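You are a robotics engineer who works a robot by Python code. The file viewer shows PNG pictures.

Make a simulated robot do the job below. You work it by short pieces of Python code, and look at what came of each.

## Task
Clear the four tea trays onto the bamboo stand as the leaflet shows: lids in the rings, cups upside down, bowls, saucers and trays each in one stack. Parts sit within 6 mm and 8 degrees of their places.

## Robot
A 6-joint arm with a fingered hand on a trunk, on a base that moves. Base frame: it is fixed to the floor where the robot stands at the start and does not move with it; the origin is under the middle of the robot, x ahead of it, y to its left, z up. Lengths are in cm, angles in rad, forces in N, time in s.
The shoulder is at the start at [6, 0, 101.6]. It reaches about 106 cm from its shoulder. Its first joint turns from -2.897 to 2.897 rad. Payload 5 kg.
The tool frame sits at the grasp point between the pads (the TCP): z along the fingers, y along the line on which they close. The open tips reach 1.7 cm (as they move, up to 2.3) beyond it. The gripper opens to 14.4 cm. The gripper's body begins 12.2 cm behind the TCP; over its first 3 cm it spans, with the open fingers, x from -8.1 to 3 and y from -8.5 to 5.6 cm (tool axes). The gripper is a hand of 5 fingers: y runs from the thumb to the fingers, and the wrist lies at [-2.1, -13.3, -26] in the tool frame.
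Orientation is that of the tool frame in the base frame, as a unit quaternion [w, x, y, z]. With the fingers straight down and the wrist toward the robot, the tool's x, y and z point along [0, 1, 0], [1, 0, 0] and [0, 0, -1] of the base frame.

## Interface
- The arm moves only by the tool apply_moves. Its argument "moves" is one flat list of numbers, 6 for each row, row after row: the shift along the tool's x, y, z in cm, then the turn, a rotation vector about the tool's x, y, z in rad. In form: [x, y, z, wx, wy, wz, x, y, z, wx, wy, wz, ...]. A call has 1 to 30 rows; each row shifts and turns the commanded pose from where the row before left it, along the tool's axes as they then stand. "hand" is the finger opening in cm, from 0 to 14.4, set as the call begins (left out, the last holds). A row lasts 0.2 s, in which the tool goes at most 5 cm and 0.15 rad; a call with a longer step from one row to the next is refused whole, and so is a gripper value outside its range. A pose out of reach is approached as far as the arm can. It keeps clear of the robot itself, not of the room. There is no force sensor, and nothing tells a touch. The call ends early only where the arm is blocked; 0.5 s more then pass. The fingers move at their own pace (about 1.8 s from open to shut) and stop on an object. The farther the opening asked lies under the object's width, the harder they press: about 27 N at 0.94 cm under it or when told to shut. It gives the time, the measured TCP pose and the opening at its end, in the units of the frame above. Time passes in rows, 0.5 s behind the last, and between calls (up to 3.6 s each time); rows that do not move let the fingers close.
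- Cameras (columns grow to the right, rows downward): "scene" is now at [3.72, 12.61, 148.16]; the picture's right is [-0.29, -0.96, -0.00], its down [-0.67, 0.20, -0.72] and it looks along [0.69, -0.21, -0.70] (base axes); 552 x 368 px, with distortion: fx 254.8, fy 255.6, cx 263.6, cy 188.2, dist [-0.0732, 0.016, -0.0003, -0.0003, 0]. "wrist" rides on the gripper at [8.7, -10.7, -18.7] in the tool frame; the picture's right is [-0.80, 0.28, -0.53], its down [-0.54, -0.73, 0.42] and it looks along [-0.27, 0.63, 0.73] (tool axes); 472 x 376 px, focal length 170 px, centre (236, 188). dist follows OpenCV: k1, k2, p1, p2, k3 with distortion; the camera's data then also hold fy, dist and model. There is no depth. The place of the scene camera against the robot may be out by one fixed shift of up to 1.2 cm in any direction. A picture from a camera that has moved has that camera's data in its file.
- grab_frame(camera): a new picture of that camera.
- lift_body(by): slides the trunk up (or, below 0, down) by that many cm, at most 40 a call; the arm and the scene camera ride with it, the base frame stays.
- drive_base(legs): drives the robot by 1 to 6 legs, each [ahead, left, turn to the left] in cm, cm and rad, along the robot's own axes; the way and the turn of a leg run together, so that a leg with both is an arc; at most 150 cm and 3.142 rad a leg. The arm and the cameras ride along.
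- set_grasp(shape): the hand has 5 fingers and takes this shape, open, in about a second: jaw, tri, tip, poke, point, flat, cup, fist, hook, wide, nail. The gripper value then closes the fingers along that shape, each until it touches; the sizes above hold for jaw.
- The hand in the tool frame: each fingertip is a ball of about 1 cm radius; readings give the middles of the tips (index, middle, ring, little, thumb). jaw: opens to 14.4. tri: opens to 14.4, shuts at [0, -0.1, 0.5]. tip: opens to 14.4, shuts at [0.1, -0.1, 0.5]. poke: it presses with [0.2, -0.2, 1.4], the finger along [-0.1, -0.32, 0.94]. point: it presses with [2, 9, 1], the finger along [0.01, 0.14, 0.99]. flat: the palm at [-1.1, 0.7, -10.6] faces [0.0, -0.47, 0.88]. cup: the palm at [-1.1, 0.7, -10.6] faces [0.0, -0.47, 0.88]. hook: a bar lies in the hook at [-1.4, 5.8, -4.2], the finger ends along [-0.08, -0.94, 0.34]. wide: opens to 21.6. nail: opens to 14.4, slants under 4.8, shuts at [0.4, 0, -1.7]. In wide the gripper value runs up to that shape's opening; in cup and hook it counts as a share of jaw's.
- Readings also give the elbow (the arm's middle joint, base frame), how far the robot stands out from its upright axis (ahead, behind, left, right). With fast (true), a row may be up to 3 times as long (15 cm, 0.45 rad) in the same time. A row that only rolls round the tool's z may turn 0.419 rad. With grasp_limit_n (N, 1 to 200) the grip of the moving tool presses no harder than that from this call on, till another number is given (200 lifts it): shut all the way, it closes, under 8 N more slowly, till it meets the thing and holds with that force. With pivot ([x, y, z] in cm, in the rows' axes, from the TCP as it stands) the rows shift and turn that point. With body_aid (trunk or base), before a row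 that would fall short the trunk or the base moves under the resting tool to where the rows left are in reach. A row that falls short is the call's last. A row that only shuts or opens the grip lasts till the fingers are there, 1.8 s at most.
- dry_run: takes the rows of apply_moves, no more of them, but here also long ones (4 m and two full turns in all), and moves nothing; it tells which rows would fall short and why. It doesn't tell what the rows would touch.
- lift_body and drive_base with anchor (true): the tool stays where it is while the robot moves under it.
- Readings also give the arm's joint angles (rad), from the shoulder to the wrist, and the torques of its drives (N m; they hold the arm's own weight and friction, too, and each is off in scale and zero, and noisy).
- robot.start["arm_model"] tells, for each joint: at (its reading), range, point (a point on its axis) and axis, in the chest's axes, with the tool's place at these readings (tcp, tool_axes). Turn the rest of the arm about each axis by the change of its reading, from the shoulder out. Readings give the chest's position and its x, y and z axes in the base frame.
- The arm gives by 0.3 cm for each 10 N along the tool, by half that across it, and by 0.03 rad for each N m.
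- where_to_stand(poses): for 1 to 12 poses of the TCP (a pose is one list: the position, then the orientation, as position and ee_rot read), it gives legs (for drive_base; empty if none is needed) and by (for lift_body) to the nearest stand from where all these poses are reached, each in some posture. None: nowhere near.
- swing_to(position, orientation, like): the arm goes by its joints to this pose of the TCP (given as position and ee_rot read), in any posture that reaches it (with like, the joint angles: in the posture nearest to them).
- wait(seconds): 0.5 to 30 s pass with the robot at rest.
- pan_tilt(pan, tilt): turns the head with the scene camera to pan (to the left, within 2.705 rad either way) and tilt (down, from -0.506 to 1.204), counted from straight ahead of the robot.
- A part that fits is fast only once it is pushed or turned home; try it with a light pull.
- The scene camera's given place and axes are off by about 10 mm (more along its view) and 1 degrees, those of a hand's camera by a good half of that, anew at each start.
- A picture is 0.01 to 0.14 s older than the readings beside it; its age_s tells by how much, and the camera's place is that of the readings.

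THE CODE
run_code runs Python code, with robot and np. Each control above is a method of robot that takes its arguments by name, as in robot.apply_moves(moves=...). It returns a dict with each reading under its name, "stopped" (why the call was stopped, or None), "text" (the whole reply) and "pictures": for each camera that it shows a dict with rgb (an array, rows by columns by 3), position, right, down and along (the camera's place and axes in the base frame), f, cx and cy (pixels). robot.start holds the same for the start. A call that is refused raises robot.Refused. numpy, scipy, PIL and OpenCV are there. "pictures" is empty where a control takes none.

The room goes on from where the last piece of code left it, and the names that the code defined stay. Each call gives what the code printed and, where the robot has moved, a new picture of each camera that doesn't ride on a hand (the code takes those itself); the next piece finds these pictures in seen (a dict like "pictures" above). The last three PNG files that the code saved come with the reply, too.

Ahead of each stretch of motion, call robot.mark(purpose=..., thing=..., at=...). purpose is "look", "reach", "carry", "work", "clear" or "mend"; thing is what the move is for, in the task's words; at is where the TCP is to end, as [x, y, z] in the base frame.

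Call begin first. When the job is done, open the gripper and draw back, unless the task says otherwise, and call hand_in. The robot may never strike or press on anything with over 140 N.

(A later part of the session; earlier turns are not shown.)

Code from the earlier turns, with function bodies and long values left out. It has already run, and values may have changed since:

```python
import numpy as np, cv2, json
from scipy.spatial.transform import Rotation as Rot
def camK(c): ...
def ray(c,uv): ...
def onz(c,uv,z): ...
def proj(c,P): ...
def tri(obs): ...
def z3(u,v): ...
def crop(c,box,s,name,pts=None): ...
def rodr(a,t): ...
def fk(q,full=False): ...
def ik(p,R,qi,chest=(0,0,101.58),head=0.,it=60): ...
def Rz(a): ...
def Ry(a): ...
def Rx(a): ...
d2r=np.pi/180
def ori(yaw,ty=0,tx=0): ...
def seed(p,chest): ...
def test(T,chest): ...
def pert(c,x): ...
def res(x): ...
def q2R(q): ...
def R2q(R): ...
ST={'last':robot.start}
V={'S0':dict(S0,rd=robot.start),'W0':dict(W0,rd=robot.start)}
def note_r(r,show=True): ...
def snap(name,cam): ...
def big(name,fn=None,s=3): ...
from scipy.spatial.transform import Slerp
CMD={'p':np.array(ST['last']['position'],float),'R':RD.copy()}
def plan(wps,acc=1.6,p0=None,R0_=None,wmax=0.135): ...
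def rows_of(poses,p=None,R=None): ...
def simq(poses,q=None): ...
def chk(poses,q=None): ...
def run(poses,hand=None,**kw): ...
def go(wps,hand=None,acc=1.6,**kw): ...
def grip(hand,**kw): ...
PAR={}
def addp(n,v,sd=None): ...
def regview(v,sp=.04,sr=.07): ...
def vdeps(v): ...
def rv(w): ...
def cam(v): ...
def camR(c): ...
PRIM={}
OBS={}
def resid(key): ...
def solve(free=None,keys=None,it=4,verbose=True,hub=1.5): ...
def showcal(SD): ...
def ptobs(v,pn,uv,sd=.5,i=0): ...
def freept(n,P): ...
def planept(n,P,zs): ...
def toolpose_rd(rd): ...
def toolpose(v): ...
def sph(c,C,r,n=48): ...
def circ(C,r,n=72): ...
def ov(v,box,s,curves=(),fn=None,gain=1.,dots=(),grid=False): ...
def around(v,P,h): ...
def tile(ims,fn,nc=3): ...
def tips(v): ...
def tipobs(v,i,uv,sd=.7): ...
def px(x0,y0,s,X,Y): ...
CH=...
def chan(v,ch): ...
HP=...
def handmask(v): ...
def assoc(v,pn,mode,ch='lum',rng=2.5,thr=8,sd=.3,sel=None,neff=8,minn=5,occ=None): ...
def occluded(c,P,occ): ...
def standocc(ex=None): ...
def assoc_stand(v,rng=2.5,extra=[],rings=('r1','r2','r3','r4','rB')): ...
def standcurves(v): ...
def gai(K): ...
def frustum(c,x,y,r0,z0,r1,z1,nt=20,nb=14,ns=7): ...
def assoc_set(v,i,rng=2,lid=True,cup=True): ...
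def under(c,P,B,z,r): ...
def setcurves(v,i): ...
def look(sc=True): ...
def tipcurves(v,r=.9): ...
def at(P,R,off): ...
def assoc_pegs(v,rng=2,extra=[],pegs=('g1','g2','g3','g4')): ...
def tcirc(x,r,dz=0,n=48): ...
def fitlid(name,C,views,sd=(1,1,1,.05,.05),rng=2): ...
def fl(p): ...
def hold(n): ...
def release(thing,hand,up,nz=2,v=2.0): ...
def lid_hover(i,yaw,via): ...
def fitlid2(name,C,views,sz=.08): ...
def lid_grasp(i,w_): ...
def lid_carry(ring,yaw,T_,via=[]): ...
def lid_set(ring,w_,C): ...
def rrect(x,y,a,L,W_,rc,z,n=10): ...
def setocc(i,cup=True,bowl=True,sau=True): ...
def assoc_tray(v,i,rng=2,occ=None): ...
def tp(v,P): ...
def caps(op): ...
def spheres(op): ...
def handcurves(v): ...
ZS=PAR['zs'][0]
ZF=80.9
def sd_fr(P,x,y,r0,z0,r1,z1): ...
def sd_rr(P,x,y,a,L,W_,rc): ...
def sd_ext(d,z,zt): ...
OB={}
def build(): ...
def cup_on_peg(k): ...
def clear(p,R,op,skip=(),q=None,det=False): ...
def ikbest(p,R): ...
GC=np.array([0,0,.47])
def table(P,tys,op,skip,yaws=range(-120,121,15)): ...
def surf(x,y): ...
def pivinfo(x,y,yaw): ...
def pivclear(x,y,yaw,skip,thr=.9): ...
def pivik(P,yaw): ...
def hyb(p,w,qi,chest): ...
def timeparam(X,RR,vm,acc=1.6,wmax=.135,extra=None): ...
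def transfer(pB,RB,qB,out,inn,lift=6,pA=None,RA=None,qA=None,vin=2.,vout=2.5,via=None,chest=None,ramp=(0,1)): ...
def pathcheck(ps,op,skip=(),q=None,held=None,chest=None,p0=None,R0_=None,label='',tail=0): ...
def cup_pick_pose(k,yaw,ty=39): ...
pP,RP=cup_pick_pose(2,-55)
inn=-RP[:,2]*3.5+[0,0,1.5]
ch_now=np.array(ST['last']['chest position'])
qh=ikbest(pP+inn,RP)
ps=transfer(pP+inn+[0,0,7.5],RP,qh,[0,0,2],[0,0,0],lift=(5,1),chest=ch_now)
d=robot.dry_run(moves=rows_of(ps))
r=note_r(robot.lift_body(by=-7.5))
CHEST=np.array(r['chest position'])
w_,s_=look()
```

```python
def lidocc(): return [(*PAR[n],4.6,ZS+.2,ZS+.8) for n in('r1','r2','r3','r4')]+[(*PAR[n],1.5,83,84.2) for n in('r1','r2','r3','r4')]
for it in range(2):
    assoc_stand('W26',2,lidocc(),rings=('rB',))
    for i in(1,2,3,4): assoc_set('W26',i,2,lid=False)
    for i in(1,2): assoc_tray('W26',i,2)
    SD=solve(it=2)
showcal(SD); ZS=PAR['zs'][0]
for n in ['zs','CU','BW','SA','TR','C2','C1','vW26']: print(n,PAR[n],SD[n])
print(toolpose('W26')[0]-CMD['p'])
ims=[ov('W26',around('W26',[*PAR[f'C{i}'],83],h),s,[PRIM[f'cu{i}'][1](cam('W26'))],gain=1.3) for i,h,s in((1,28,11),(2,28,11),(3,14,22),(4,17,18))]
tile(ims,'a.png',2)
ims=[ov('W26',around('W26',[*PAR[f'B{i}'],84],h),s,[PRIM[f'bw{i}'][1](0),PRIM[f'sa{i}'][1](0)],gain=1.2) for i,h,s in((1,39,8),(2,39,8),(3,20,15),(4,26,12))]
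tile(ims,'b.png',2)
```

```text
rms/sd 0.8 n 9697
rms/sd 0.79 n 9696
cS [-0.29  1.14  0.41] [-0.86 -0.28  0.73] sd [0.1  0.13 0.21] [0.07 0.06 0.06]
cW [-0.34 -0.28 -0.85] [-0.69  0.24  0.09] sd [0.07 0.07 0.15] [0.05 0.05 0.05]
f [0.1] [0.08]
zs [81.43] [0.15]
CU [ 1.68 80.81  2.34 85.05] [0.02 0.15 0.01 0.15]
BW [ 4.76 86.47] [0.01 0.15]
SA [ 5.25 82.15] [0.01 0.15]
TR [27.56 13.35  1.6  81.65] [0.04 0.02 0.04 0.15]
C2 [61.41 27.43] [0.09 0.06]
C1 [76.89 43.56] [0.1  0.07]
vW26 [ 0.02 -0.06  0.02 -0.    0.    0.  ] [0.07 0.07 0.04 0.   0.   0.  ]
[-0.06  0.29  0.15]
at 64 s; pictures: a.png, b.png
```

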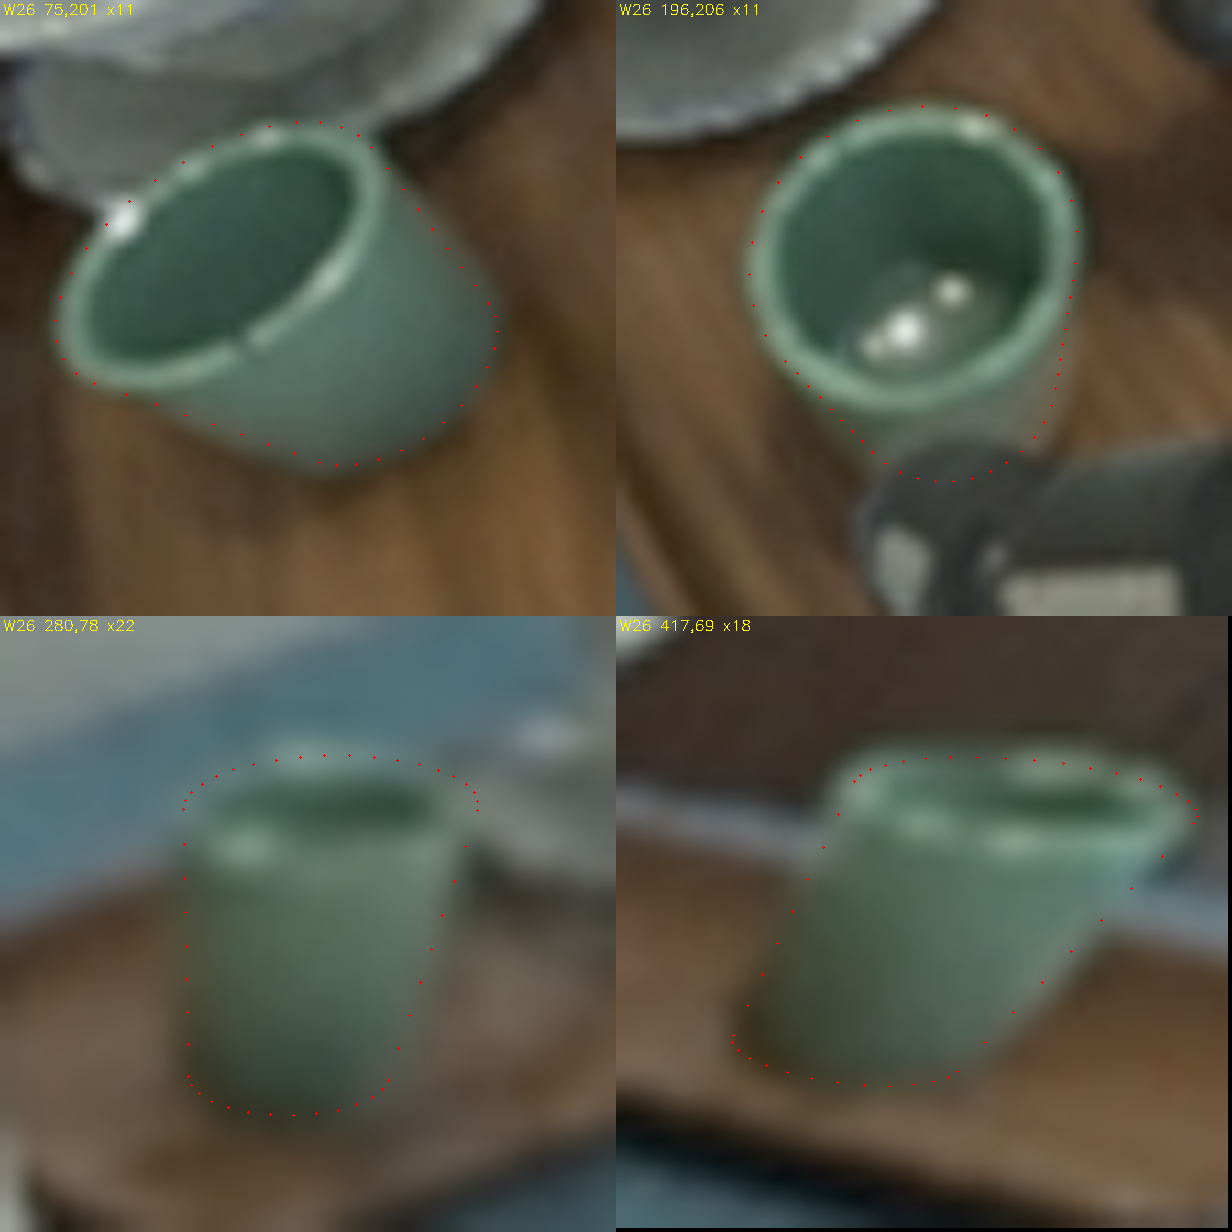

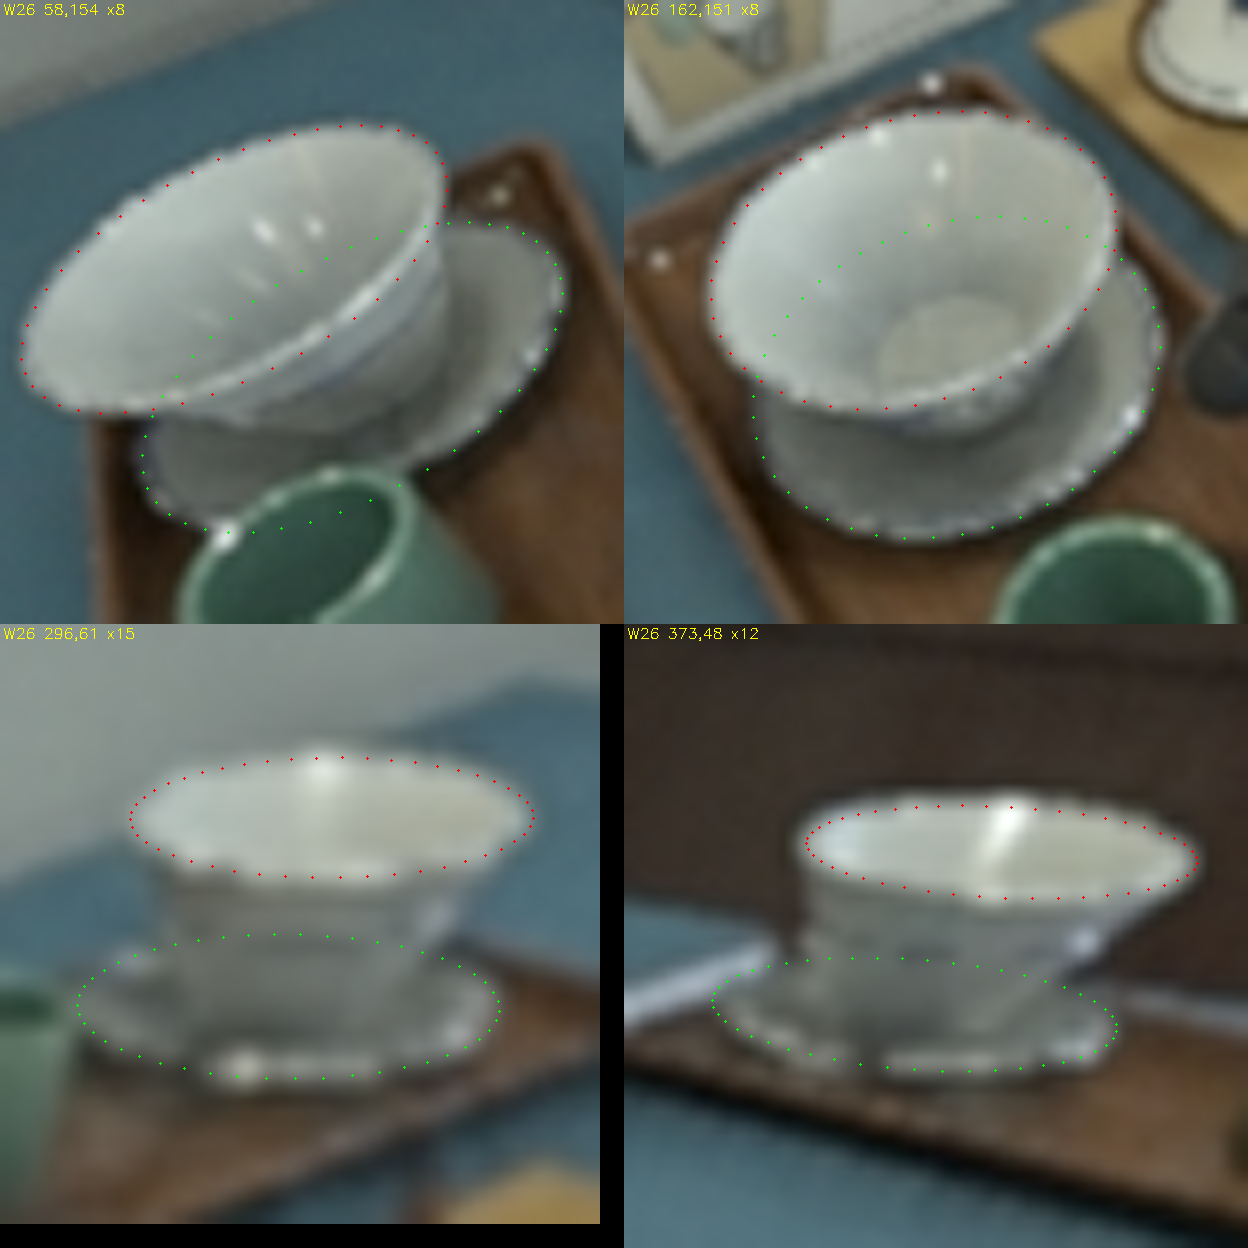

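```python
from scipy.spatial import ConvexHull
CH['cup']=lambda I:np.minimum(I[...,1]-I[...,0],I[...,1]-I[...,2])
FR0={}
def frame_from(u):
    u=np.array(u,float)/np.linalg.norm(u); a=np.cross(u,[0,1,0.] if abs(u[1])<.9 else [1.,0,0]); a/=np.linalg.norm(a); return np.c_[a,np.cross(u,a),u]
def objpose(name):
    x=PAR[name]; return x[:3],FR0[name]@rv(np.array([x[3],x[4],0.]))
def hullprim(v,name,prof,deps,pose=None,n=56):
    """silhouette of a convex body of revolution; prof() -> [(r,s)...]"""
    pose=pose or (lambda:objpose(name))
    th=np.linspace(0,2*np.pi,90,endpoint=False); K=len(prof()); kk=np.repeat(np.arange(K),90); tt=np.tile(th,K)
    def P3(i):
        pr=np.array(prof()); C,R=pose(); return np.c_[pr[kk[i],0]*np.cos(tt[i]),pr[kk[i],0]*np.sin(tt[i]),pr[kk[i],1]]@R.T+C
    uv=proj(cam(v),P3(np.arange(len(kk)))); h=ConvexHull(uv).vertices[::-1]; h=np.r_[h,h[0]]
    s=np.r_[0,np.cumsum(np.linalg.norm(np.diff(uv[h],axis=0),axis=1))]; ss=np.linspace(0,s[-1],n,endpoint=False)
    j=np.searchsorted(s,ss,'right')-1; t=((ss-s[j])/(s[j+1]-s[j]))[:,None]; a,b=h[j],h[j+1]
    pn=name+'@'+v; PRIM[pn]=(deps,lambda c:P3(a)*(1-t)+P3(b)*t,'loop'); return pn
addp('CP',[1.5,0,1.95,.9,2.3,4.25],[.3,.15,.3,.4,.2,.15])
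def cprof(): x=PAR['CP']; return [(x[0],x[1]-2.1),(x[2],x[3]-2.1),(x[4],x[5]-2.1)]
CV={1:['W16','W21','W26','S3','S26'],2:['W16','W26','S3','W25'],3:['W3','W4','W26','S26'],4:['W3','W11','W26','S21']}
keys=[]
for it in range(3):
    keys=[]
    for i in CV:
        for v in CV[i]:
            pn=hullprim(v,f'cq{i}',cprof,['CP'],pose=lambda i=i:(np.array([*PAR[f'C{i}'],80.8+2.1]),np.eye(3)))
            if assoc(v,pn,'down','cup',1.5,thr=5,neff=14)>=5: keys.append((v,pn))
    SD=solve(free=['CP'],keys=keys,it=2)
print(PAR['CP'],SD['CP'])
for k in keys: del OBS[k]
ZF=80.82
def fitcup(C,u,views,sd=(.6,.6,.6,.12,.12),rng=3,show=True,occ=None):
    addp('K',[*C,0,0],sd); FR0['K']=frame_from(u)
    for it in range(4):
        keys=[]
        for v in views:
            pn=hullprim(v,'K',cprof,['K'])
            if assoc(v,pn,'down','cup',rng if it<2 else 1.5,thr=4,neff=24,occ=occ)>=5: keys.append((v,pn))
        SD=solve(free=['K'],keys=keys,it=2,verbose=False)
    C,R=objpose('K')
    if show: print('cup centre',C,'axis',R[:,2],'elev',round(np.degrees(np.arcsin(R[2,2])),1),'sd',SD['K'][:3],SD['K'][3:]/d2r,[(k[0],len(OBS[k]['idx']),round(float(np.std(resid(k))),2)) for k in keys])
    for k in keys: del OBS[k]
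    return C.copy(),R[:,2].copy()
def cupcurves(v):
    C,R=objpose('K'); pr=cprof()
    return [PRIM[hullprim(v,'K',cprof,['K'])][1](0),circ([0,0,pr[2][1]],pr[2][0],40)@R.T+C,circ([0,0,pr[0][1]],pr[0][0],30)@R.T+C]
def cup_pick_pose(k,yaw,ty=39):
    R=ori(yaw,ty); h=-R[:,2].copy(); h[2]=0; h/=np.linalg.norm(h)
    return at(np.array([*PAR[f'C{k}'],ZF+2.3])+h*.3,R,GC),R
pP,RP=cup_pick_pose(2,-55)
e=toolpose('W26')[0]-CMD['p']; e=(e+np.array([-.05,.15,.1]))/2
ps=plan([(pP-e+(-RP[:,2]*1.0+[0,0,.3]),None,1,1.6),(pP-e,None,0,1.)]); pathcheck(ps,6.3)
run(ps)
r=grip(2.0,grasp_limit_n=8)
w_,s_=look(False); p_,R_=toolpose(w_)
C,u=fitcup([*PAR['C2'],ZF+2.1],[0,0,1],[w_],sd=(.5,.5,.05,.1,.1))
print('in tool',R_.T@(C-p_),R_.T@u)
ov(w_,around(w_,C,50),9,cupcurves(w_)+tipcurves(w_),'a.png',gain=1.4);
```

```text
rms/sd 1.27 n 732
rms/sd 1.18 n 736
rms/sd 1.17 n 736
[ 1.73 -0.01  1.92  0.91  2.38  4.31] [0.02 0.03 0.08 0.39 0.01 0.02]
 rows 5 ik 0.0 dq [0.01 0.03 0.01 0.01 0.03 0.04] J4max 2.19 J6 1.22 1.32 J7 2.32 2.45 
    clear [(0.41, 'tray2', 'middletip', 4), (1.05, 'cup2', 'thumbtip', 2)] held 
t 65.1 p [60.94, 27.03, 83.35] err [-0.04  0.17 -0.01] rot err deg [-0.   -0.07 -0.07] open 6.29 J [-1.019, -0.089, 0.0, 2.192, -1.398, 1.222, 2.459] tau [0.57, -14.74, -0.01, -15.21, -2.6, -0.14, -0.28] chest z 84.07
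t 66.4 p [60.93, 27.01, 83.36] err [-0.05  0.15 -0.  ] rot err deg [-0.   -0.07 -0.07] open 3.95 J [-1.019, -0.089, 0.0, 2.192, -1.398, 1.222, 2.459] tau [0.41, -14.42, -0.01, -15.43, -2.55, -0.06, -0.25] chest z 84.07
view 27: tool [60.88 27.09 83.23] err [-0.1   0.23 -0.13] rot [-0.03 -0.05  0.04] tips [1.16, 2.9, 0.56] [-1.32, 2.82, 0.47] [-0.02, -2.8, 0.38]
cup centre [61.47 27.1  82.91] axis [-0.01  0.07  1.  ] elev 86.0 sd [0.08 0.07 0.05] [2.07 3.72] [('W27', 18, 1.22)]
in tool [0.18 0.33 0.56] [ 0.65 -0.06 -0.76]
at 66 s; pictures: scene, a.png
```

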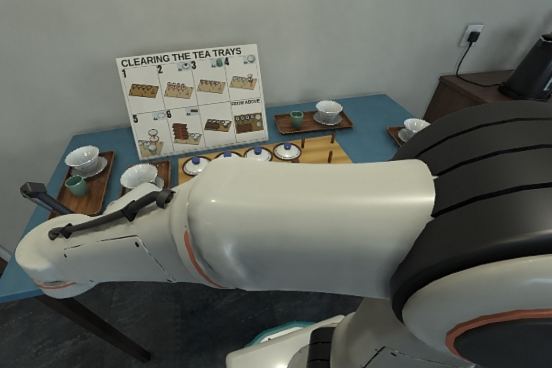

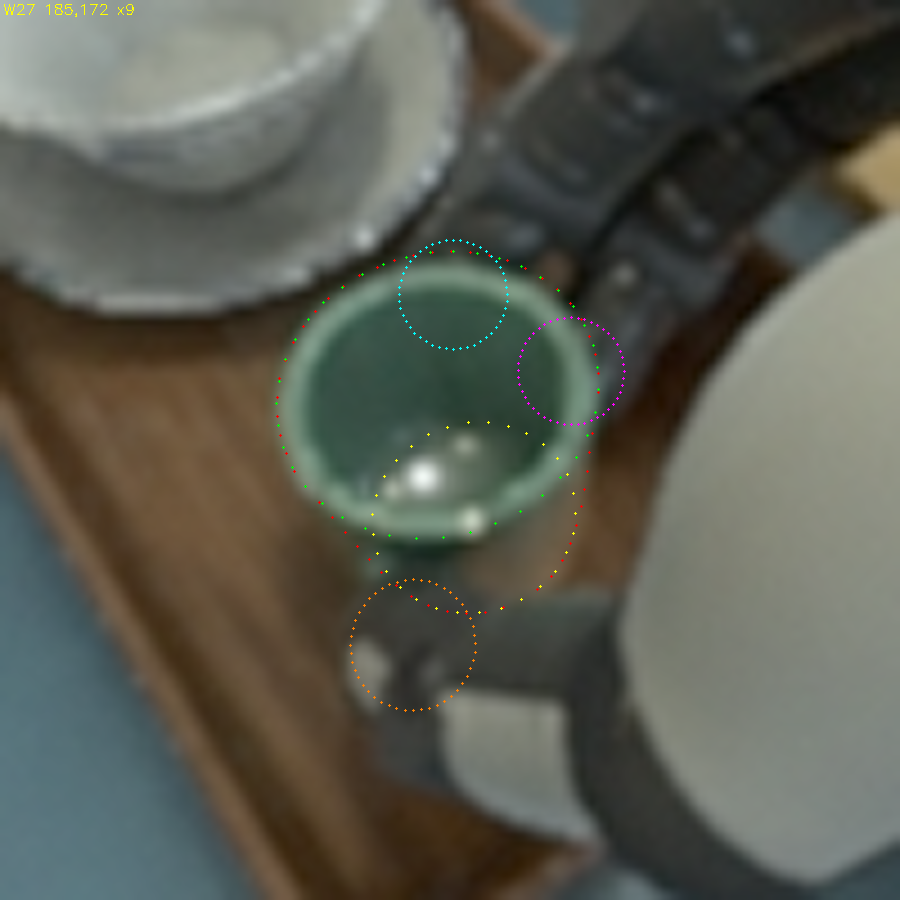

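```python
def hand_occ(v,P,grow=.15):
    c=cam(v); o=c['position']; p_,R_=toolpose(v); rd=V[v]['rd']; op=rd['opening']; S,N=spheres(op)
    m=np.array([n not in('camera','wrist') or v[0]=='S' for n in N]); S=S[m]; Cn=S[:,:3]@R_.T+p_; r=S[:,3]+grow
    d=P-o; L=np.linalg.norm(d,axis=1); d=d/L[:,None]; t=np.clip((Cn-o)@d.T,0,L[None]+0.); 
    dist=np.linalg.norm(o+t[...,None]*d[None]-Cn[:,None],axis=2)
    return (dist<r[:,None]).any(0)
def bodymask(v):
    m=np.zeros(V[v]['rgb'].shape[:2],np.uint8); cv2.fillPoly(m,[HP[[0,1,2,3,4,6,7,8,9,10,11,12,13,14]].astype(np.int32)],1); return m
def fitcup(C,u,views,sd=(.6,.6,.6,.12,.12),rng=3,show=True,occ=None,RR_=2.2):
    addp('K',[*C,0,0],sd); FR0['K']=frame_from(u)
    PRIM['Krim']=(['K'],lambda c:circ([0,0,cprof()[2][1]-.03],RR_,48)@objpose('K')[1].T+objpose('K')[0],'loop')
    for it in range(4):
        keys=[]
        for v in views:
            old=V[v].get('mask')
            if v[0]=='W': V[v]['mask']=bodymask(v)
            sel=lambda c,P:~hand_occ(v,P)
            pn=hullprim(v,'K',cprof,['K'])
            if assoc(v,pn,'down','cup',rng if it<2 else 1.5,thr=4,neff=24,occ=occ,sel=sel)>=5: keys.append((v,pn))
            Ck,Rk=objpose('K'); d=cam(v)['position']-(Ck+2.2*Rk[:,2])
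            if d@Rk[:,2]/np.linalg.norm(d)>.25 and assoc(v,'Krim','bright','G',rng if it<2 else 1.5,thr=10,neff=24,occ=occ,sel=sel)>=5: keys.append((v,'Krim'))
            V[v].pop('mask',None)
        SD=solve(free=['K'],keys=keys,it=2,verbose=False)
    C,R=objpose('K')
    if show: print('cup centre',C,'axis',R[:,2],'elev',round(np.degrees(np.arcsin(R[2,2])),1),'sd',SD['K'][:3],SD['K'][3:]/d2r,[(k[1],len(OBS[k]['idx']),round(float(np.std(resid(k))),2)) for k in keys])
    ST['dots']={v:np.concatenate([OBS[k]['m'] for k in keys if k[0]==v]+[np.zeros((0,2))]) for v in views}
    for k in [k for k in OBS if k[1][0]=='K']: del OBS[k]
    return C.copy(),R[:,2].copy()
fitcup([*PAR['C2'],ZF+2.1],[0,0,1],['W26'],sd=(.5,.5,.5,.1,.1))
fitcup([*PAR['C1'],ZF+2.1],[0,0,1],['W26'],sd=(.5,.5,.5,.1,.1))
C,u=fitcup([*PAR['C2'],ZF+2.1],[0,0,1],[w_],sd=(.4,.4,.05,.05,.05))
p_,R_=toolpose(w_); CT,UT=R_.T@(C-p_),R_.T@u; print('in tool',CT,UT)
def heldcup(CT,UT): return np.array([[*(CT+UT*s),r] for s,r in((-.6,2.1),(.5,2.5))])
def ty_for(UT,elev,near):
    f=lambda ty:abs((ori(0,ty)@UT)[2]-np.sin(elev*d2r))
    return min(np.arange(near-25,near+25,.1),key=f)
def lay_plan(xy,yaw,z,CT,UT,k):
    RL=ori(yaw,ty_for(UT,7.5,-43)); pL=at([*xy,z+2.07],RL,CT); hov=pL+[0,0,1.3]
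    OB.pop(f'cup{k}',None); qL=ikbest(hov,RL)
    ps=transfer(hov,RL,qL,[0,0,2.5],[0,0,2],lift=(9,11),vin=1.5)
    pathcheck(ps,4.0,held=heldcup(CT,UT)); return ps,pL,RL
ps,pL,RL=lay_plan((55.5,5.5),18,ZS,CT,UT,2); print(robot.dry_run(moves=rows_of(ps))['text']); print(np.array([p for p,_ in ps])[:,2])
```

```text
cup centre [61.78 27.33 82.36] axis [-0.06  0.01  1.  ] elev 86.6 sd [0.06 0.03 0.09] [0.68 0.66] [('K@W26', 47, 1.6), ('Krim', 48, 0.66)]
cup centre [77.17 43.69 82.57] axis [ 0.01 -0.    1.  ] elev 89.3 sd [0.1  0.04 0.08] [0.41 0.43] [('K@W26', 48, 1.17), ('Krim', 48, 0.5)]
cup centre [61.4  27.29 82.82] axis [ 0.03 -0.01  1.  ] elev 88.5 sd [0.04 0.03 0.04] [0.63 0.61] [('K@W27', 38, 1.49), ('Krim', 48, 0.95)]
in tool [0.16 0.13 0.66] [ 0.64  0.02 -0.77]
 rows 19 ik 0.0 dq [0.02 0.08 0.02 0.01 0.03 0.18] J4max 2.37 J6 1.22 1.34 J7 0.32 2.46 
    clear [(0.92, 'tray2', 'middletip', 0), (1.86, 'stand', 'indextip', 18), (2.25, 'bowl2', 'indextip', 1), (4.81, 'pB', 'index', 16)] held (3.13, 'stand', 16)
every row is in reach
fingertips at the last pose, as now bent (base frame): [[58.0, 7.4, 84.2], [58.2, 5.7, 86.0], [53.3, 8.6, 94.0], [53.5, 8.1, 95.8], [52.7, 4.9, 85.2]]
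[84.38 86.75 89.6  91.36 92.51 93.3  93.83 94.13 94.25 94.17 93.89 93.41 92.71 91.73 90.42 88.85 87.59 86.26 85.4 ]
at 66 s; pictures: scene
```

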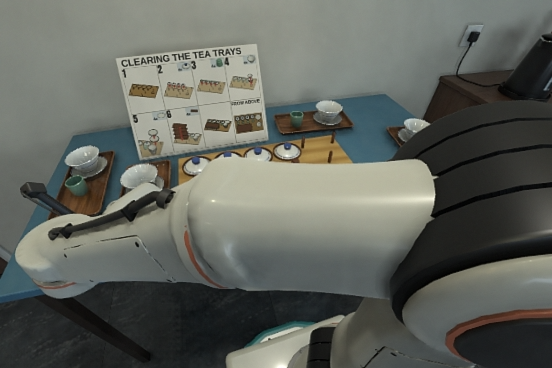

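```python
addp('RM',[2.2,4.28],.3); keys=[]
for it in range(2):
    keys=[]
    for i in CV:
        PRIM[f'rim{i}']=(['RM'],lambda c,i=i:circ([*PAR[f'C{i}'],80.8+PAR['RM'][1]],PAR['RM'][0],48),'loop')
        for v in CV[i]:
            if v[0]=='W' and np.linalg.norm(cam(v)['position'][:2]-PAR[f'C{i}'])<35 and assoc(v,f'rim{i}','bright','G',1.5,thr=10,neff=20)>=5: keys.append((v,f'rim{i}'))
    SD=solve(free=['RM'],keys=keys,it=2)
print(PAR['RM'],SD['RM'],len(keys))
for k in keys: del OBS[k]
fitcup.__defaults__=((.6,.6,.6,.12,.12),3,True,None,float(PAR['RM'][0]))
fitcup([*PAR['C1'],ZF+2.1],[0,0,1],['W26'],sd=(.5,.5,.5,.1,.1))
robot.mark(purpose='carry',thing='cup onto its side on the stand, first half of turning it over',at=fl(pL))
run(ps)
w_,s_=look(); p_,R_=toolpose(w_)
print('pred',p_+R_@CT,R_@UT)
C,u=fitcup(p_+R_@CT,R_@UT,[w_],sd=(.2,.2,.2,.15,.15))
print('in tool',R_.T@(C-p_),R_.T@u)
ov(w_,around(w_,C,50),9,cupcurves(w_)+tipcurves(w_),'a.png',gain=1.4,dots=ST['dots'][w_]); big(w_,'b.png',2)
```

```text
rms/sd 0.79 n 444
rms/sd 0.76 n 444
[2.15 4.17] [0.   0.01] 10
cup centre [77.   43.62 82.74] axis [-0.   -0.01  1.  ] elev 89.3 sd [0.09 0.04 0.08] [0.41 0.43] [('K@W26', 48, 1.1), ('Krim', 48, 0.4)]
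t 70.6 p [55.29, 5.91, 85.64] err [0.02 0.14 0.24] rot err deg [ 0.01  0.07 -0.12] open 3.64 J [-0.852, -0.405, 0.0, 2.365, -1.405, 1.311, 0.375] tau [0.58, -8.6, -0.03, -16.69, -2.59, -0.64, 0.07] chest z 84.07
view 28: tool [55.23  5.71 85.61] err [-0.05 -0.06  0.22] rot [-0.    0.05 -0.14] tips [1.27, 2.81, 0.59] [-1.23, 2.52, 0.41] [-0.04, -2.86, 0.31]
pred [55.45  5.44 85.01] [-0.28  0.95  0.13]
cup centre [55.5   5.19 84.93] axis [-0.28  0.95  0.14] elev 8.3 sd [0.09 0.07 0.04] [0.96 0.78] [('K@W28', 25, 1.31), ('Krim', 21, 1.96)]
in tool [0.03 0.1  0.89] [ 0.63  0.03 -0.78]
at 71 s; pictures: scene, a.png, b.png
```

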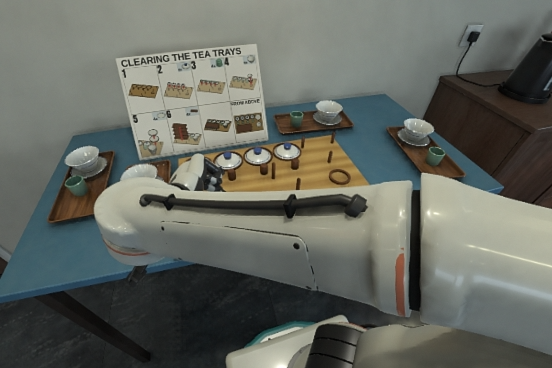

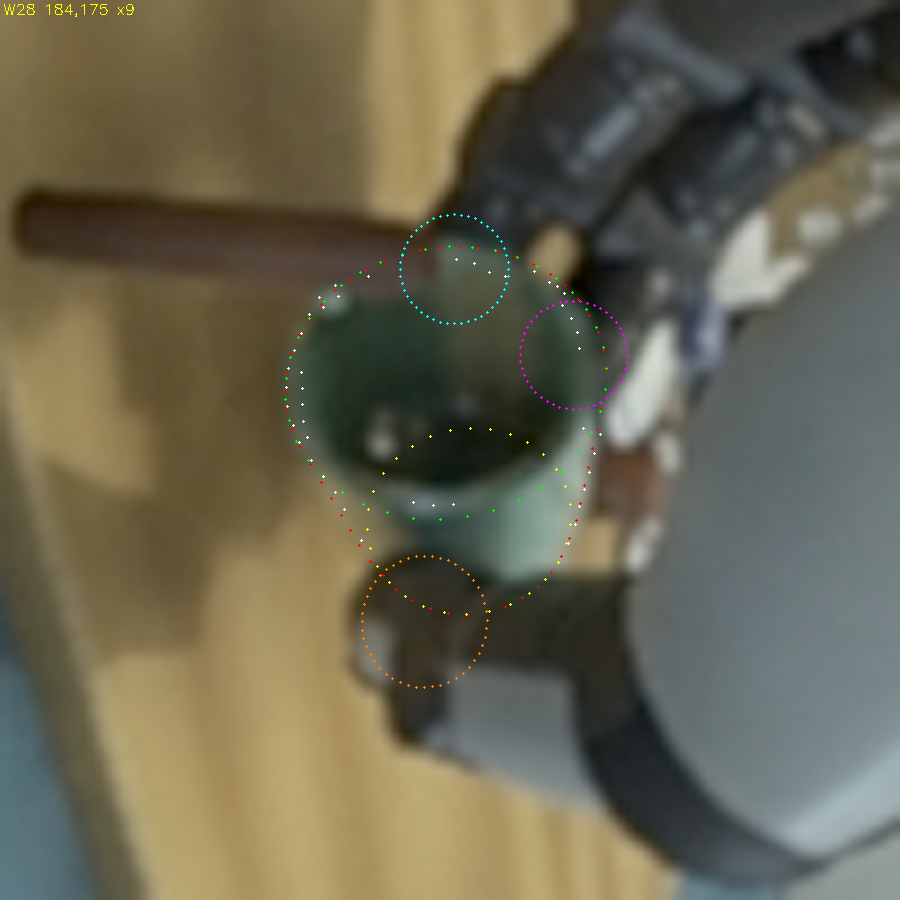

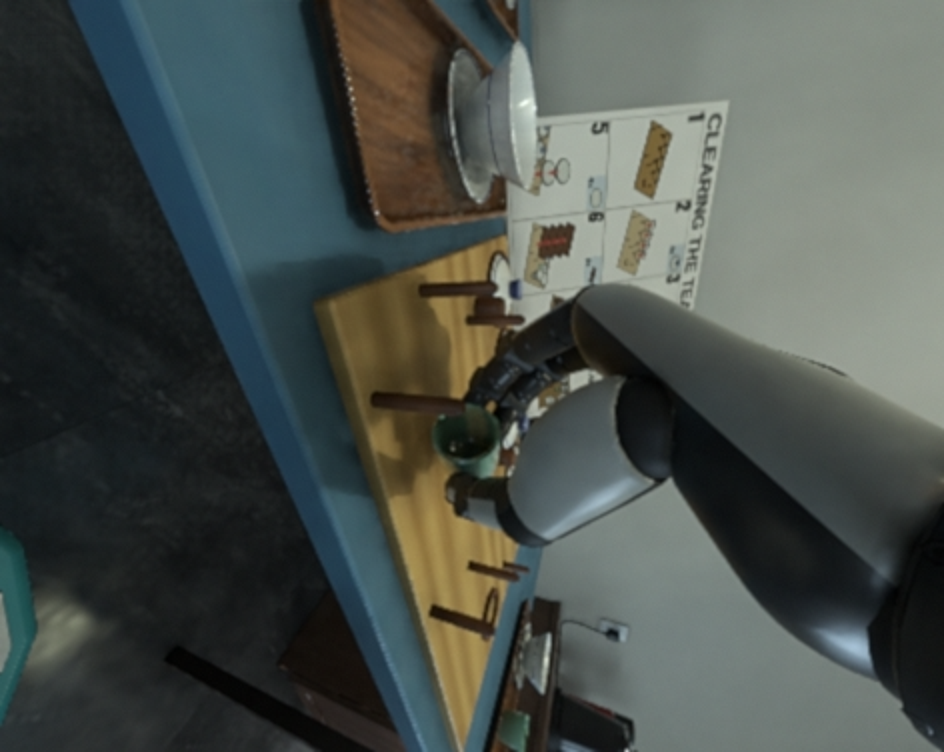

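```python
ex=[(*C[:2],3.,C[2]-2.4,C[2]+2.4)]
for it in range(2):
    assoc_stand('W28',2,lidocc()+ex,rings=()); assoc_set('W28',2,2,lid=False,cup=False)
    for n in('eBR','eFR'): OBS.pop(('W28',n),None)
    SD=solve(it=2)
showcal(SD); ZS=PAR['zs'][0]; print(ZS,PAR['th'],PAR['vW28'][:3],[k[1] for k in OBS if k[0]=='W28'])
p_,R_=toolpose('W28'); C,u=fitcup(p_+R_@CT,R_@UT,['W28'],sd=(.15,.15,.15,.1,.1),occ=[(*PAR['pA'],.7,ZS,ZS+5.2)])
dz=ZS+2.05-C[2]; print('dz',dz)
r=go([(CMD['p']+[0,0,dz],None,0,.5)])
w_,s_=look(False); p_,R_=toolpose(w_)
C,u=fitcup(C+[0,0,dz],u,[w_],sd=(.15,.15,.15,.1,.1),occ=[(*PAR['pA'],.7,ZS,ZS+5.2)])
ov(w_,around(w_,C,50),9,cupcurves(w_)+tipcurves(w_),'a.png',gain=1.6,dots=ST['dots'][w_]);
```

```text
rms/sd 0.8 n 9855
rms/sd 0.81 n 9882
cS [-0.27  1.14  0.36] [-0.84 -0.3   0.7 ] sd [0.09 0.12 0.2 ] [0.07 0.06 0.05]
cW [-0.33 -0.3  -0.91] [-0.67  0.24  0.05] sd [0.06 0.06 0.11] [0.05 0.04 0.04]
f [0.12] [0.09]
81.48810714674839 [0.87] [ 0.02 -0.07  0.04] ['pA', 'pB', 'pE', 'pF', 'eBL', 'eFL', 'bw2', 'sa2']
cup centre [55.51  5.26 85.  ] axis [-0.26  0.95  0.15] elev 8.6 sd [0.09 0.06 0.04] [0.98 0.77] [('K@W28', 23, 1.22), ('Krim', 20, 1.83)]
dz -1.4583150742202236
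t 71.6 p [55.11, 6.02, 84.26] err [-0.16  0.25  0.32] rot err deg [ 0.05 -0.04  0.  ] open 3.5 J [-0.853, -0.389, 0.0, 2.389, -1.415, 1.286, 0.426] tau [0.82, -7.84, -0.08, -14.65, -2.29, -0.37, 0.15] chest z 84.08
view 29: tool [55.23  5.96 84.22] err [-0.04  0.19  0.29] rot [0.07 0.12 0.11] tips [1.16, 2.92, 0.62] [-1.23, 2.52, 0.41] [-0.04, -2.86, 0.31]
cup centre [55.74  5.32 83.53] axis [-0.33  0.94  0.06] elev 3.2 sd [0.1  0.07 0.04] [1.5  0.77] [('K@W29', 20, 0.87), ('Krim', 13, 1.3)]
at 72 s; pictures: scene, a.png
```

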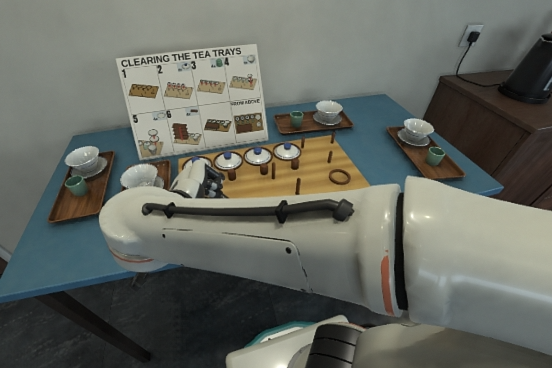

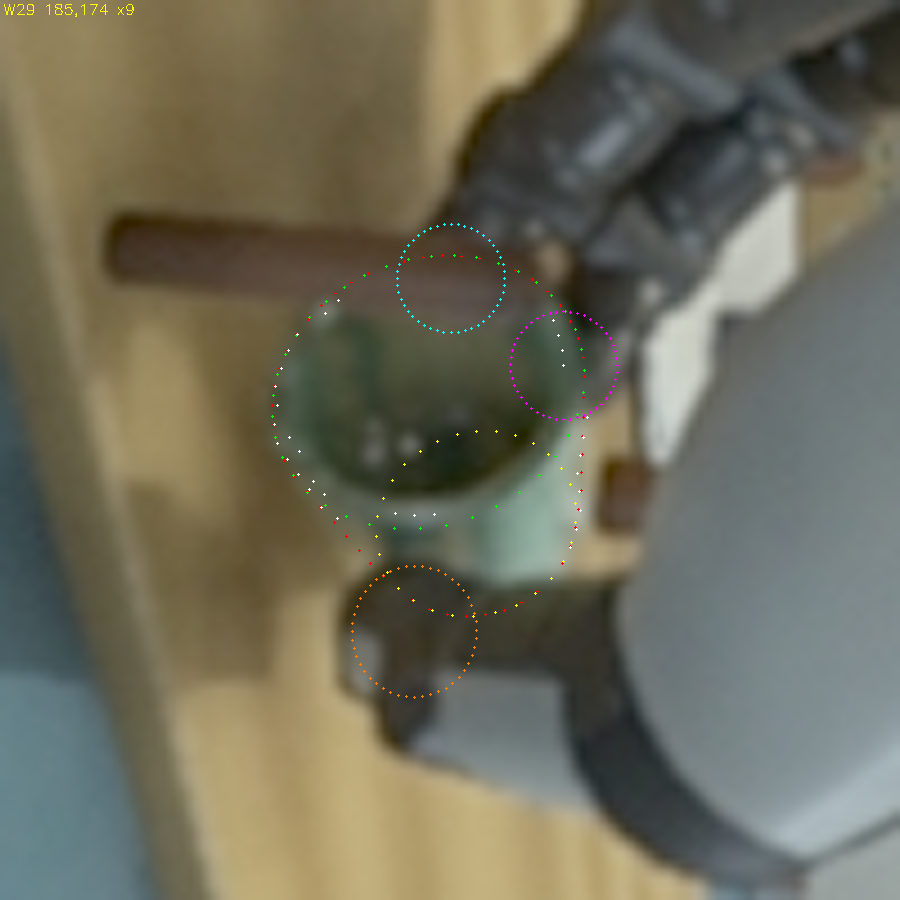

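```python
def pivot_plan(C,yaw,z,ty0,ty1=48.5,e=np.zeros(3)):
    uh=Rz(yaw*d2r)@np.array([0,1.,0]); G1=np.array([C[0],C[1],z+2.05+.33])-uh*.22-e
    G0=CMD['p']+CMD['R']@GC; X=[];RR=[]
    for t in np.linspace(0,1,80):
        R=ori(yaw,ty0+(ty1-ty0)*t); X.append(G0+(G1-G0)*t+[0,0,.15*np.sin(np.pi*t)]-R@GC); RR.append(R)
    RR[0]=CMD['R']
    return timeparam(X,RR,np.full(79,4.5))
tyL=ty_for(UT,7.5,-43)
Cl=np.array([55.6,5.3,ZS+2.05])
ps=pivot_plan(Cl,18,ZS,tyL,e=np.array([-.05,.12,.12])); pathcheck(ps,5.4); print(robot.dry_run(moves=rows_of(ps))['text'])
robot.mark(purpose='reach',thing='cup lying on its side, new grip for the second half of turning it over',at=fl(ps[-1][0]))
run(hold(1)+ps,hand=5.4)
w_,s_=look(); p_,R_=toolpose(w_)
u0=Rz(18*d2r)@np.array([0,np.cos(7.5*d2r),np.sin(7.5*d2r)])
C,u=fitcup(Cl,u0,[w_],sd=(.5,.5,.08,.15,.15))
print('in tool',R_.T@(C-p_),R_.T@u)
ov(w_,around(w_,C,50),9,cupcurves(w_)+tipcurves(w_),'a.png',gain=1.4,dots=ST['dots'][w_]); big(w_,'b.png',2)
```

```text
rows 15 ik 0.0 dq [0.14 0.07 0.01 0.29 0.12 0.26] J4max 2.39 J6 0.81 1.47 J7 -1.42 0.43 
    clear [(0.35, 'stand', 'middletip', 14)] held 
would fall short: row 4, 5, 6, 7, 8, 9, 10, 11, 12, 13, 14 (row 4: the arm would meet the robot's body; short by 0.1 cm and 0.122 rad; another posture of the arm reaches the last pose; with body_aid the robot looks for a place from which the rows are in reach)
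fingertips at the last pose, as now bent (base frame): [[58.1, 7.0, 84.6], [58.3, 5.1, 82.8], [58.1, -4.2, 87.5], [58.4, -5.8, 86.7], [52.9, 4.3, 83.8]]
t 73.9 p [55.27, 5.9, 84.22] err [-0.56  1.26  0.16] rot err deg [-75.13 -24.17   0.15] open 5.3 J [-0.696, -0.485, 0.0, 2.382, -1.141, 1.08, 0.333] tau [-0.11, -7.49, 0.0, -17.17, -2.11, -0.99, 0.05] chest z 84.07
view 30: tool [55.27  5.8  84.2 ] err [-0.56  1.16  0.14] rot [-75.06 -24.08   0.24] tips [1.18, 3.7, 0.61] [-1.31, 3.78, 0.53] [-0.07, -3.79, 0.43]
cup centre [55.66  5.43 83.42] axis [-0.37  0.92  0.1 ] elev 5.5 sd [0.06 0.04 0.04] [0.67 0.75] [('K@W30', 38, 1.52), ('Krim', 16, 0.81)]
in tool [-0.02  0.26  0.91] [ 0.81 -0.07 -0.58]
at 74 s; pictures: scene, a.png, b.png
```

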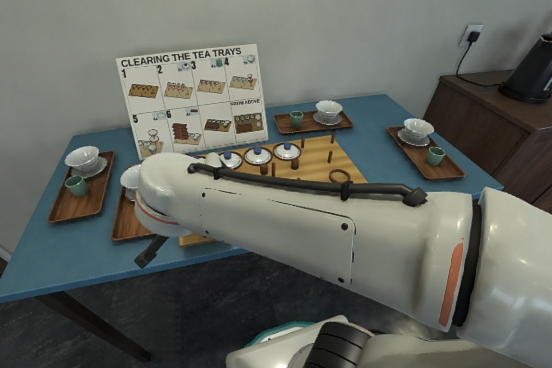

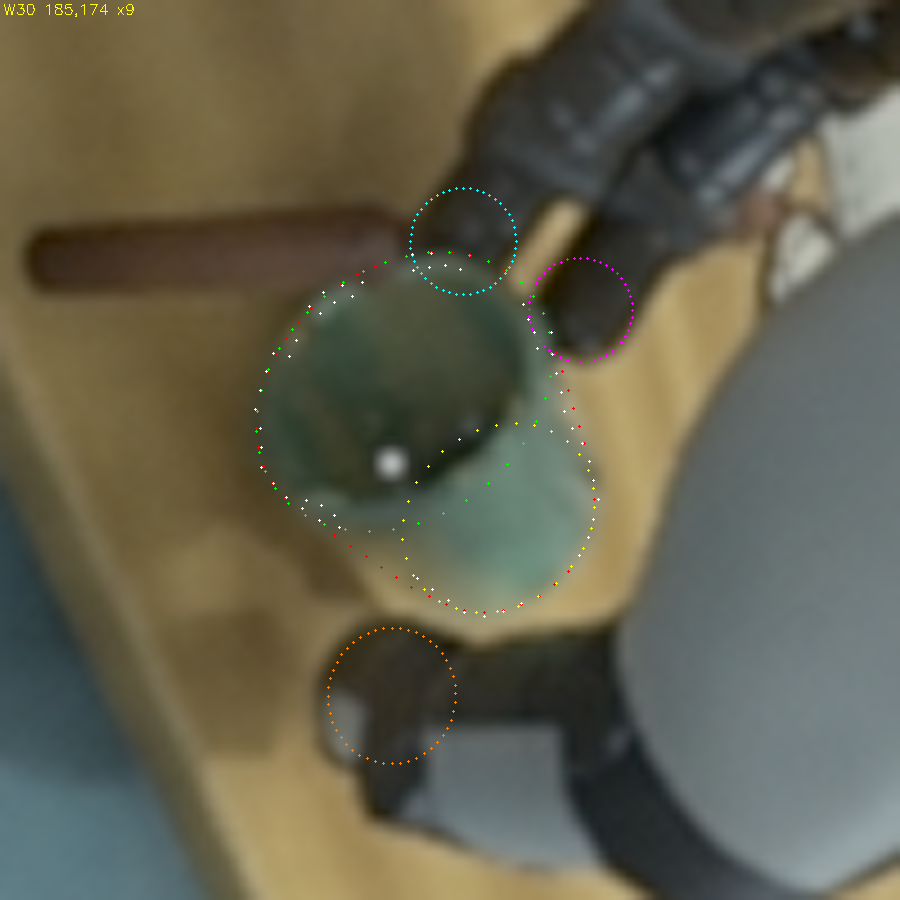

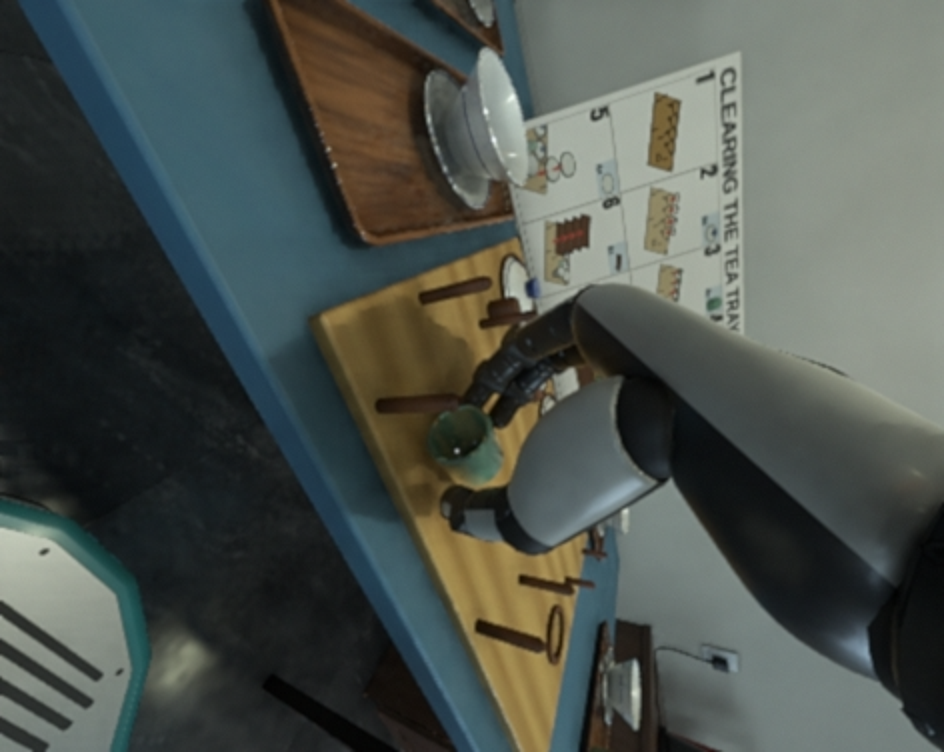

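```python
print(ST['last']['text'])
Rm=toolpose('W30')[1]; print('ty now',np.degrees(np.arcsin(Rm[2,0])))
for ch in[(12.55,-5.03,84.07),(12.55,-5.03,88),(9,-5.03,84.07),(7.5,-5.03,84.07),(6.5,-5.03,84.07),(8.5,-7,84.07)]:
    q=np.array(ST['last']['joint angles']); Q=[]
    for ty in np.linspace(-31,48.5,12):
        R=ori(18,ty); q,e=ik(at([55.6,5.2,83.9],R,GC),R,q,np.array(ch)); Q.append(q)
    Q=np.array(Q); print(ch,'J2min',Q[:,1].min().round(2),'J4max',Q[:,3].max().round(2),'J6min',Q[:,5].min().round(2),e)
```

```text
time: 73.9
position: [55.27, 5.9, 84.22]
ee_rot: [0.211, 0.567, 0.781, -0.156]
opening: 5.3
shape: tri
fingertips: [[1.18, 3.7, 0.61], [-1.31, 3.78, 0.53], [-3.56, -1.08, -7.9], [-5.14, -1.14, -8.83], [-0.07, -3.79, 0.43]]
joint angles: [-0.696, -0.485, 0.0, 2.382, -1.141, 1.08, 0.333]
joint torques: [-0.11, -7.49, 0.0, -17.17, -2.11, -0.99, 0.05]
elbow: [8.56, -13.46, 117.36]
out of reach, approached as far as the arm can: row 5 (row 5: the arm would meet the robot's body; short by 0.1 cm and 0.122 rad)
joints allow a turn about the tool's z of: [3.491, 0.0]
trunk travel left (down, up): [-25.0, 34.0]
robot x, y, heading: [12.45, -5.02, 0.002]
stands out: [51.3, 31.9, 31.9, 31.9]
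chest position: [12.54, -5.06, 84.07]
chest axes: [[1.0, 0.0014, 0.0], [-0.0014, 1.0, -0.0006], [0.0, 0.0006, 1.0]]
head pan, tilt: [-0.291, 0.77]
ty now -30.33276761609172
(12.55, -5.03, 84.07) J2min -0.57 J4max 2.39 J6min 0.81 2.7073422638788923e-07
(12.55, -5.03, 88) J2min -0.54 J4max 2.46 J6min 0.68 2.7094483807595846e-07
(9, -5.03, 84.07) J2min -0.46 J4max 2.32 J6min 0.76 2.0780924397684907e-07
(7.5, -5.03, 84.07) J2min -0.41 J4max 2.29 J6min 0.74 1.8815887388533472e-07
(6.5, -5.03, 84.07) J2min -0.38 J4max 2.27 J6min 0.73 1.7701209660478497e-07
(8.5, -7, 84.07) J2min -0.42 J4max 2.28 J6min 0.75 2.5195921116850215e-07
at 74 s; pictures: none, as the robot has not moved
```

```python
p_,R_=toolpose('W30')
for i in(2,3): print(i,p_-ps[i][0],np.array(ST['last']['position'])-ps[i][0],Rot.from_matrix(R_@ps[i][1].T).as_rotvec()/d2r)
CMD['p']=ps[2][0].copy(); CMD['R']=ori(18,-30.35)
def dry(ps):
    out=[]
    t=robot.dry_run(moves=rows_of(ps[:30]))['text'].split('\n')[0]
    return t
qn=np.array(ST['last']['joint angles'])
for j1 in(-.5,-.25,0,.25):
    qs=[np.r_[qn[0],-.2,0,2.2,qn[4:]],np.r_[(qn[0]+j1)/2,-.2,0,2.2,qn[4:]],np.r_[j1,-.2,0,2.2,qn[4:]]]+[np.r_[j1,j2,0,2.2,qn[4:]] for j2 in np.arange(-.26,-.6,-.02)]
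    pp=[(fk(q)[0]+CHEST,fk(q)[1]) for q in qs]; print(j1,dry(pp)[:110])
```

```text
2 [-0.08  0.17  0.12] [-0.08  0.28  0.14] [-0.49  0.21  0.  ]
3 [-0.12  0.26  0.04] [-0.12  0.37  0.06] [-7.51 -2.07  0.03]
-0.5 would fall short: row 15, 16, 17, 18, 19, 20 (row 15: the arm would meet the robot's body; short by 1.2 cm and
-0.25 would fall short: row 14, 15, 16, 17, 18, 19, 20 (row 14: the arm would meet the robot's body; short by 0.8 cm
0 would fall short: row 15, 16, 17, 18, 19, 20 (row 15: the arm would meet the robot's body; short by 1.0 cm and
0.25 would fall short: row 14, 15, 16, 17, 18, 19, 20 (row 14: the arm would meet the robot's body; short by 0.9 cm
at 74 s; pictures: scene
```

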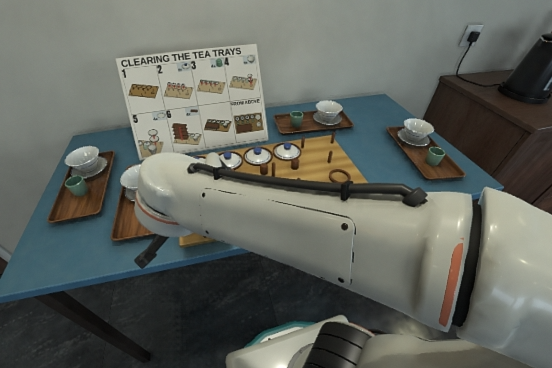

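```python
def run(poses,hand=None,**kw):
    if hand is not None: kw['hand']=hand
    for i in range(0,len(poses),30):
        part=poses[i:i+30]; rows=rows_of(part)
        if len(part)>3:
            t=robot.dry_run(moves=rows)['text']
            if not t.startswith('every row is in reach'): raise RuntimeError(t)
        r=robot.apply_moves(moves=rows,**kw); ST['last']=r
        if r['stopped'] or 'out of reach' in r['text']:
            print('STOPPED',r['text']); CMD['p']=np.array(r['position'],float); CMD['R']=q2R(r['ee_rot']); raise RuntimeError('stopped')
        CMD['p'],CMD['R']=part[-1]
    e=np.array(r['position'])-CMD['p']; er=Rot.from_matrix(q2R(r['ee_rot'])@CMD['R'].T).as_rotvec()
    print('t',r['time'],'p',r['position'],'err',e,'rot',er/d2r,'open',r['opening'],'J',r['joint angles'],'tau',r['joint torques'])
    return r
robot.mark(purpose='mend',thing='room for the arm to swing round the lying cup',at=fl(CMD['p']))
r=note_r(robot.drive_base(legs=[[-5.5,0,0]],anchor=True)); CHEST=np.array(r['chest position']); print(r['chest axes'])
w_,s_=look(); p_,R_=toolpose(w_)
C,u=fitcup(C,u,[w_],sd=(.5,.5,.08,.15,.15))
print('in tool',R_.T@(C-p_),R_.T@u)
ov(w_,(150,110,290,330),5,cupcurves(w_)+tipcurves(w_)+standcurves(w_),'a.png',gain=1.4);
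```

```text
t 75.6 p [55.32, 5.92, 84.23] q [0.211, 0.567, 0.781, -0.157] open 5.3 J [-0.586, -0.346, 0.0, 2.281, -1.108, 0.958, 0.319] chest [7.03, -4.98, 84.08] stopped None
[[1.0, 0.0027, -0.0002], [-0.0027, 1.0, -0.0007], [0.0002, 0.0007, 1.0]]
view 31: tool [55.32  5.81 84.21] err [-0.02  0.18  0.13] rot [-0.16  0.28  0.01] tips [1.18, 3.7, 0.61] [-1.31, 3.78, 0.53] [-0.07, -3.79, 0.43]
cup centre [55.83  5.29 83.33] axis [-0.38  0.92  0.09] elev 5.4 sd [0.06 0.04 0.04] [0.78 0.78] [('K@W31', 45, 1.74), ('Krim', 17, 1.33)]
in tool [-0.11  0.32  1.09] [ 0.81 -0.08 -0.58]
at 76 s; pictures: scene, a.png
```

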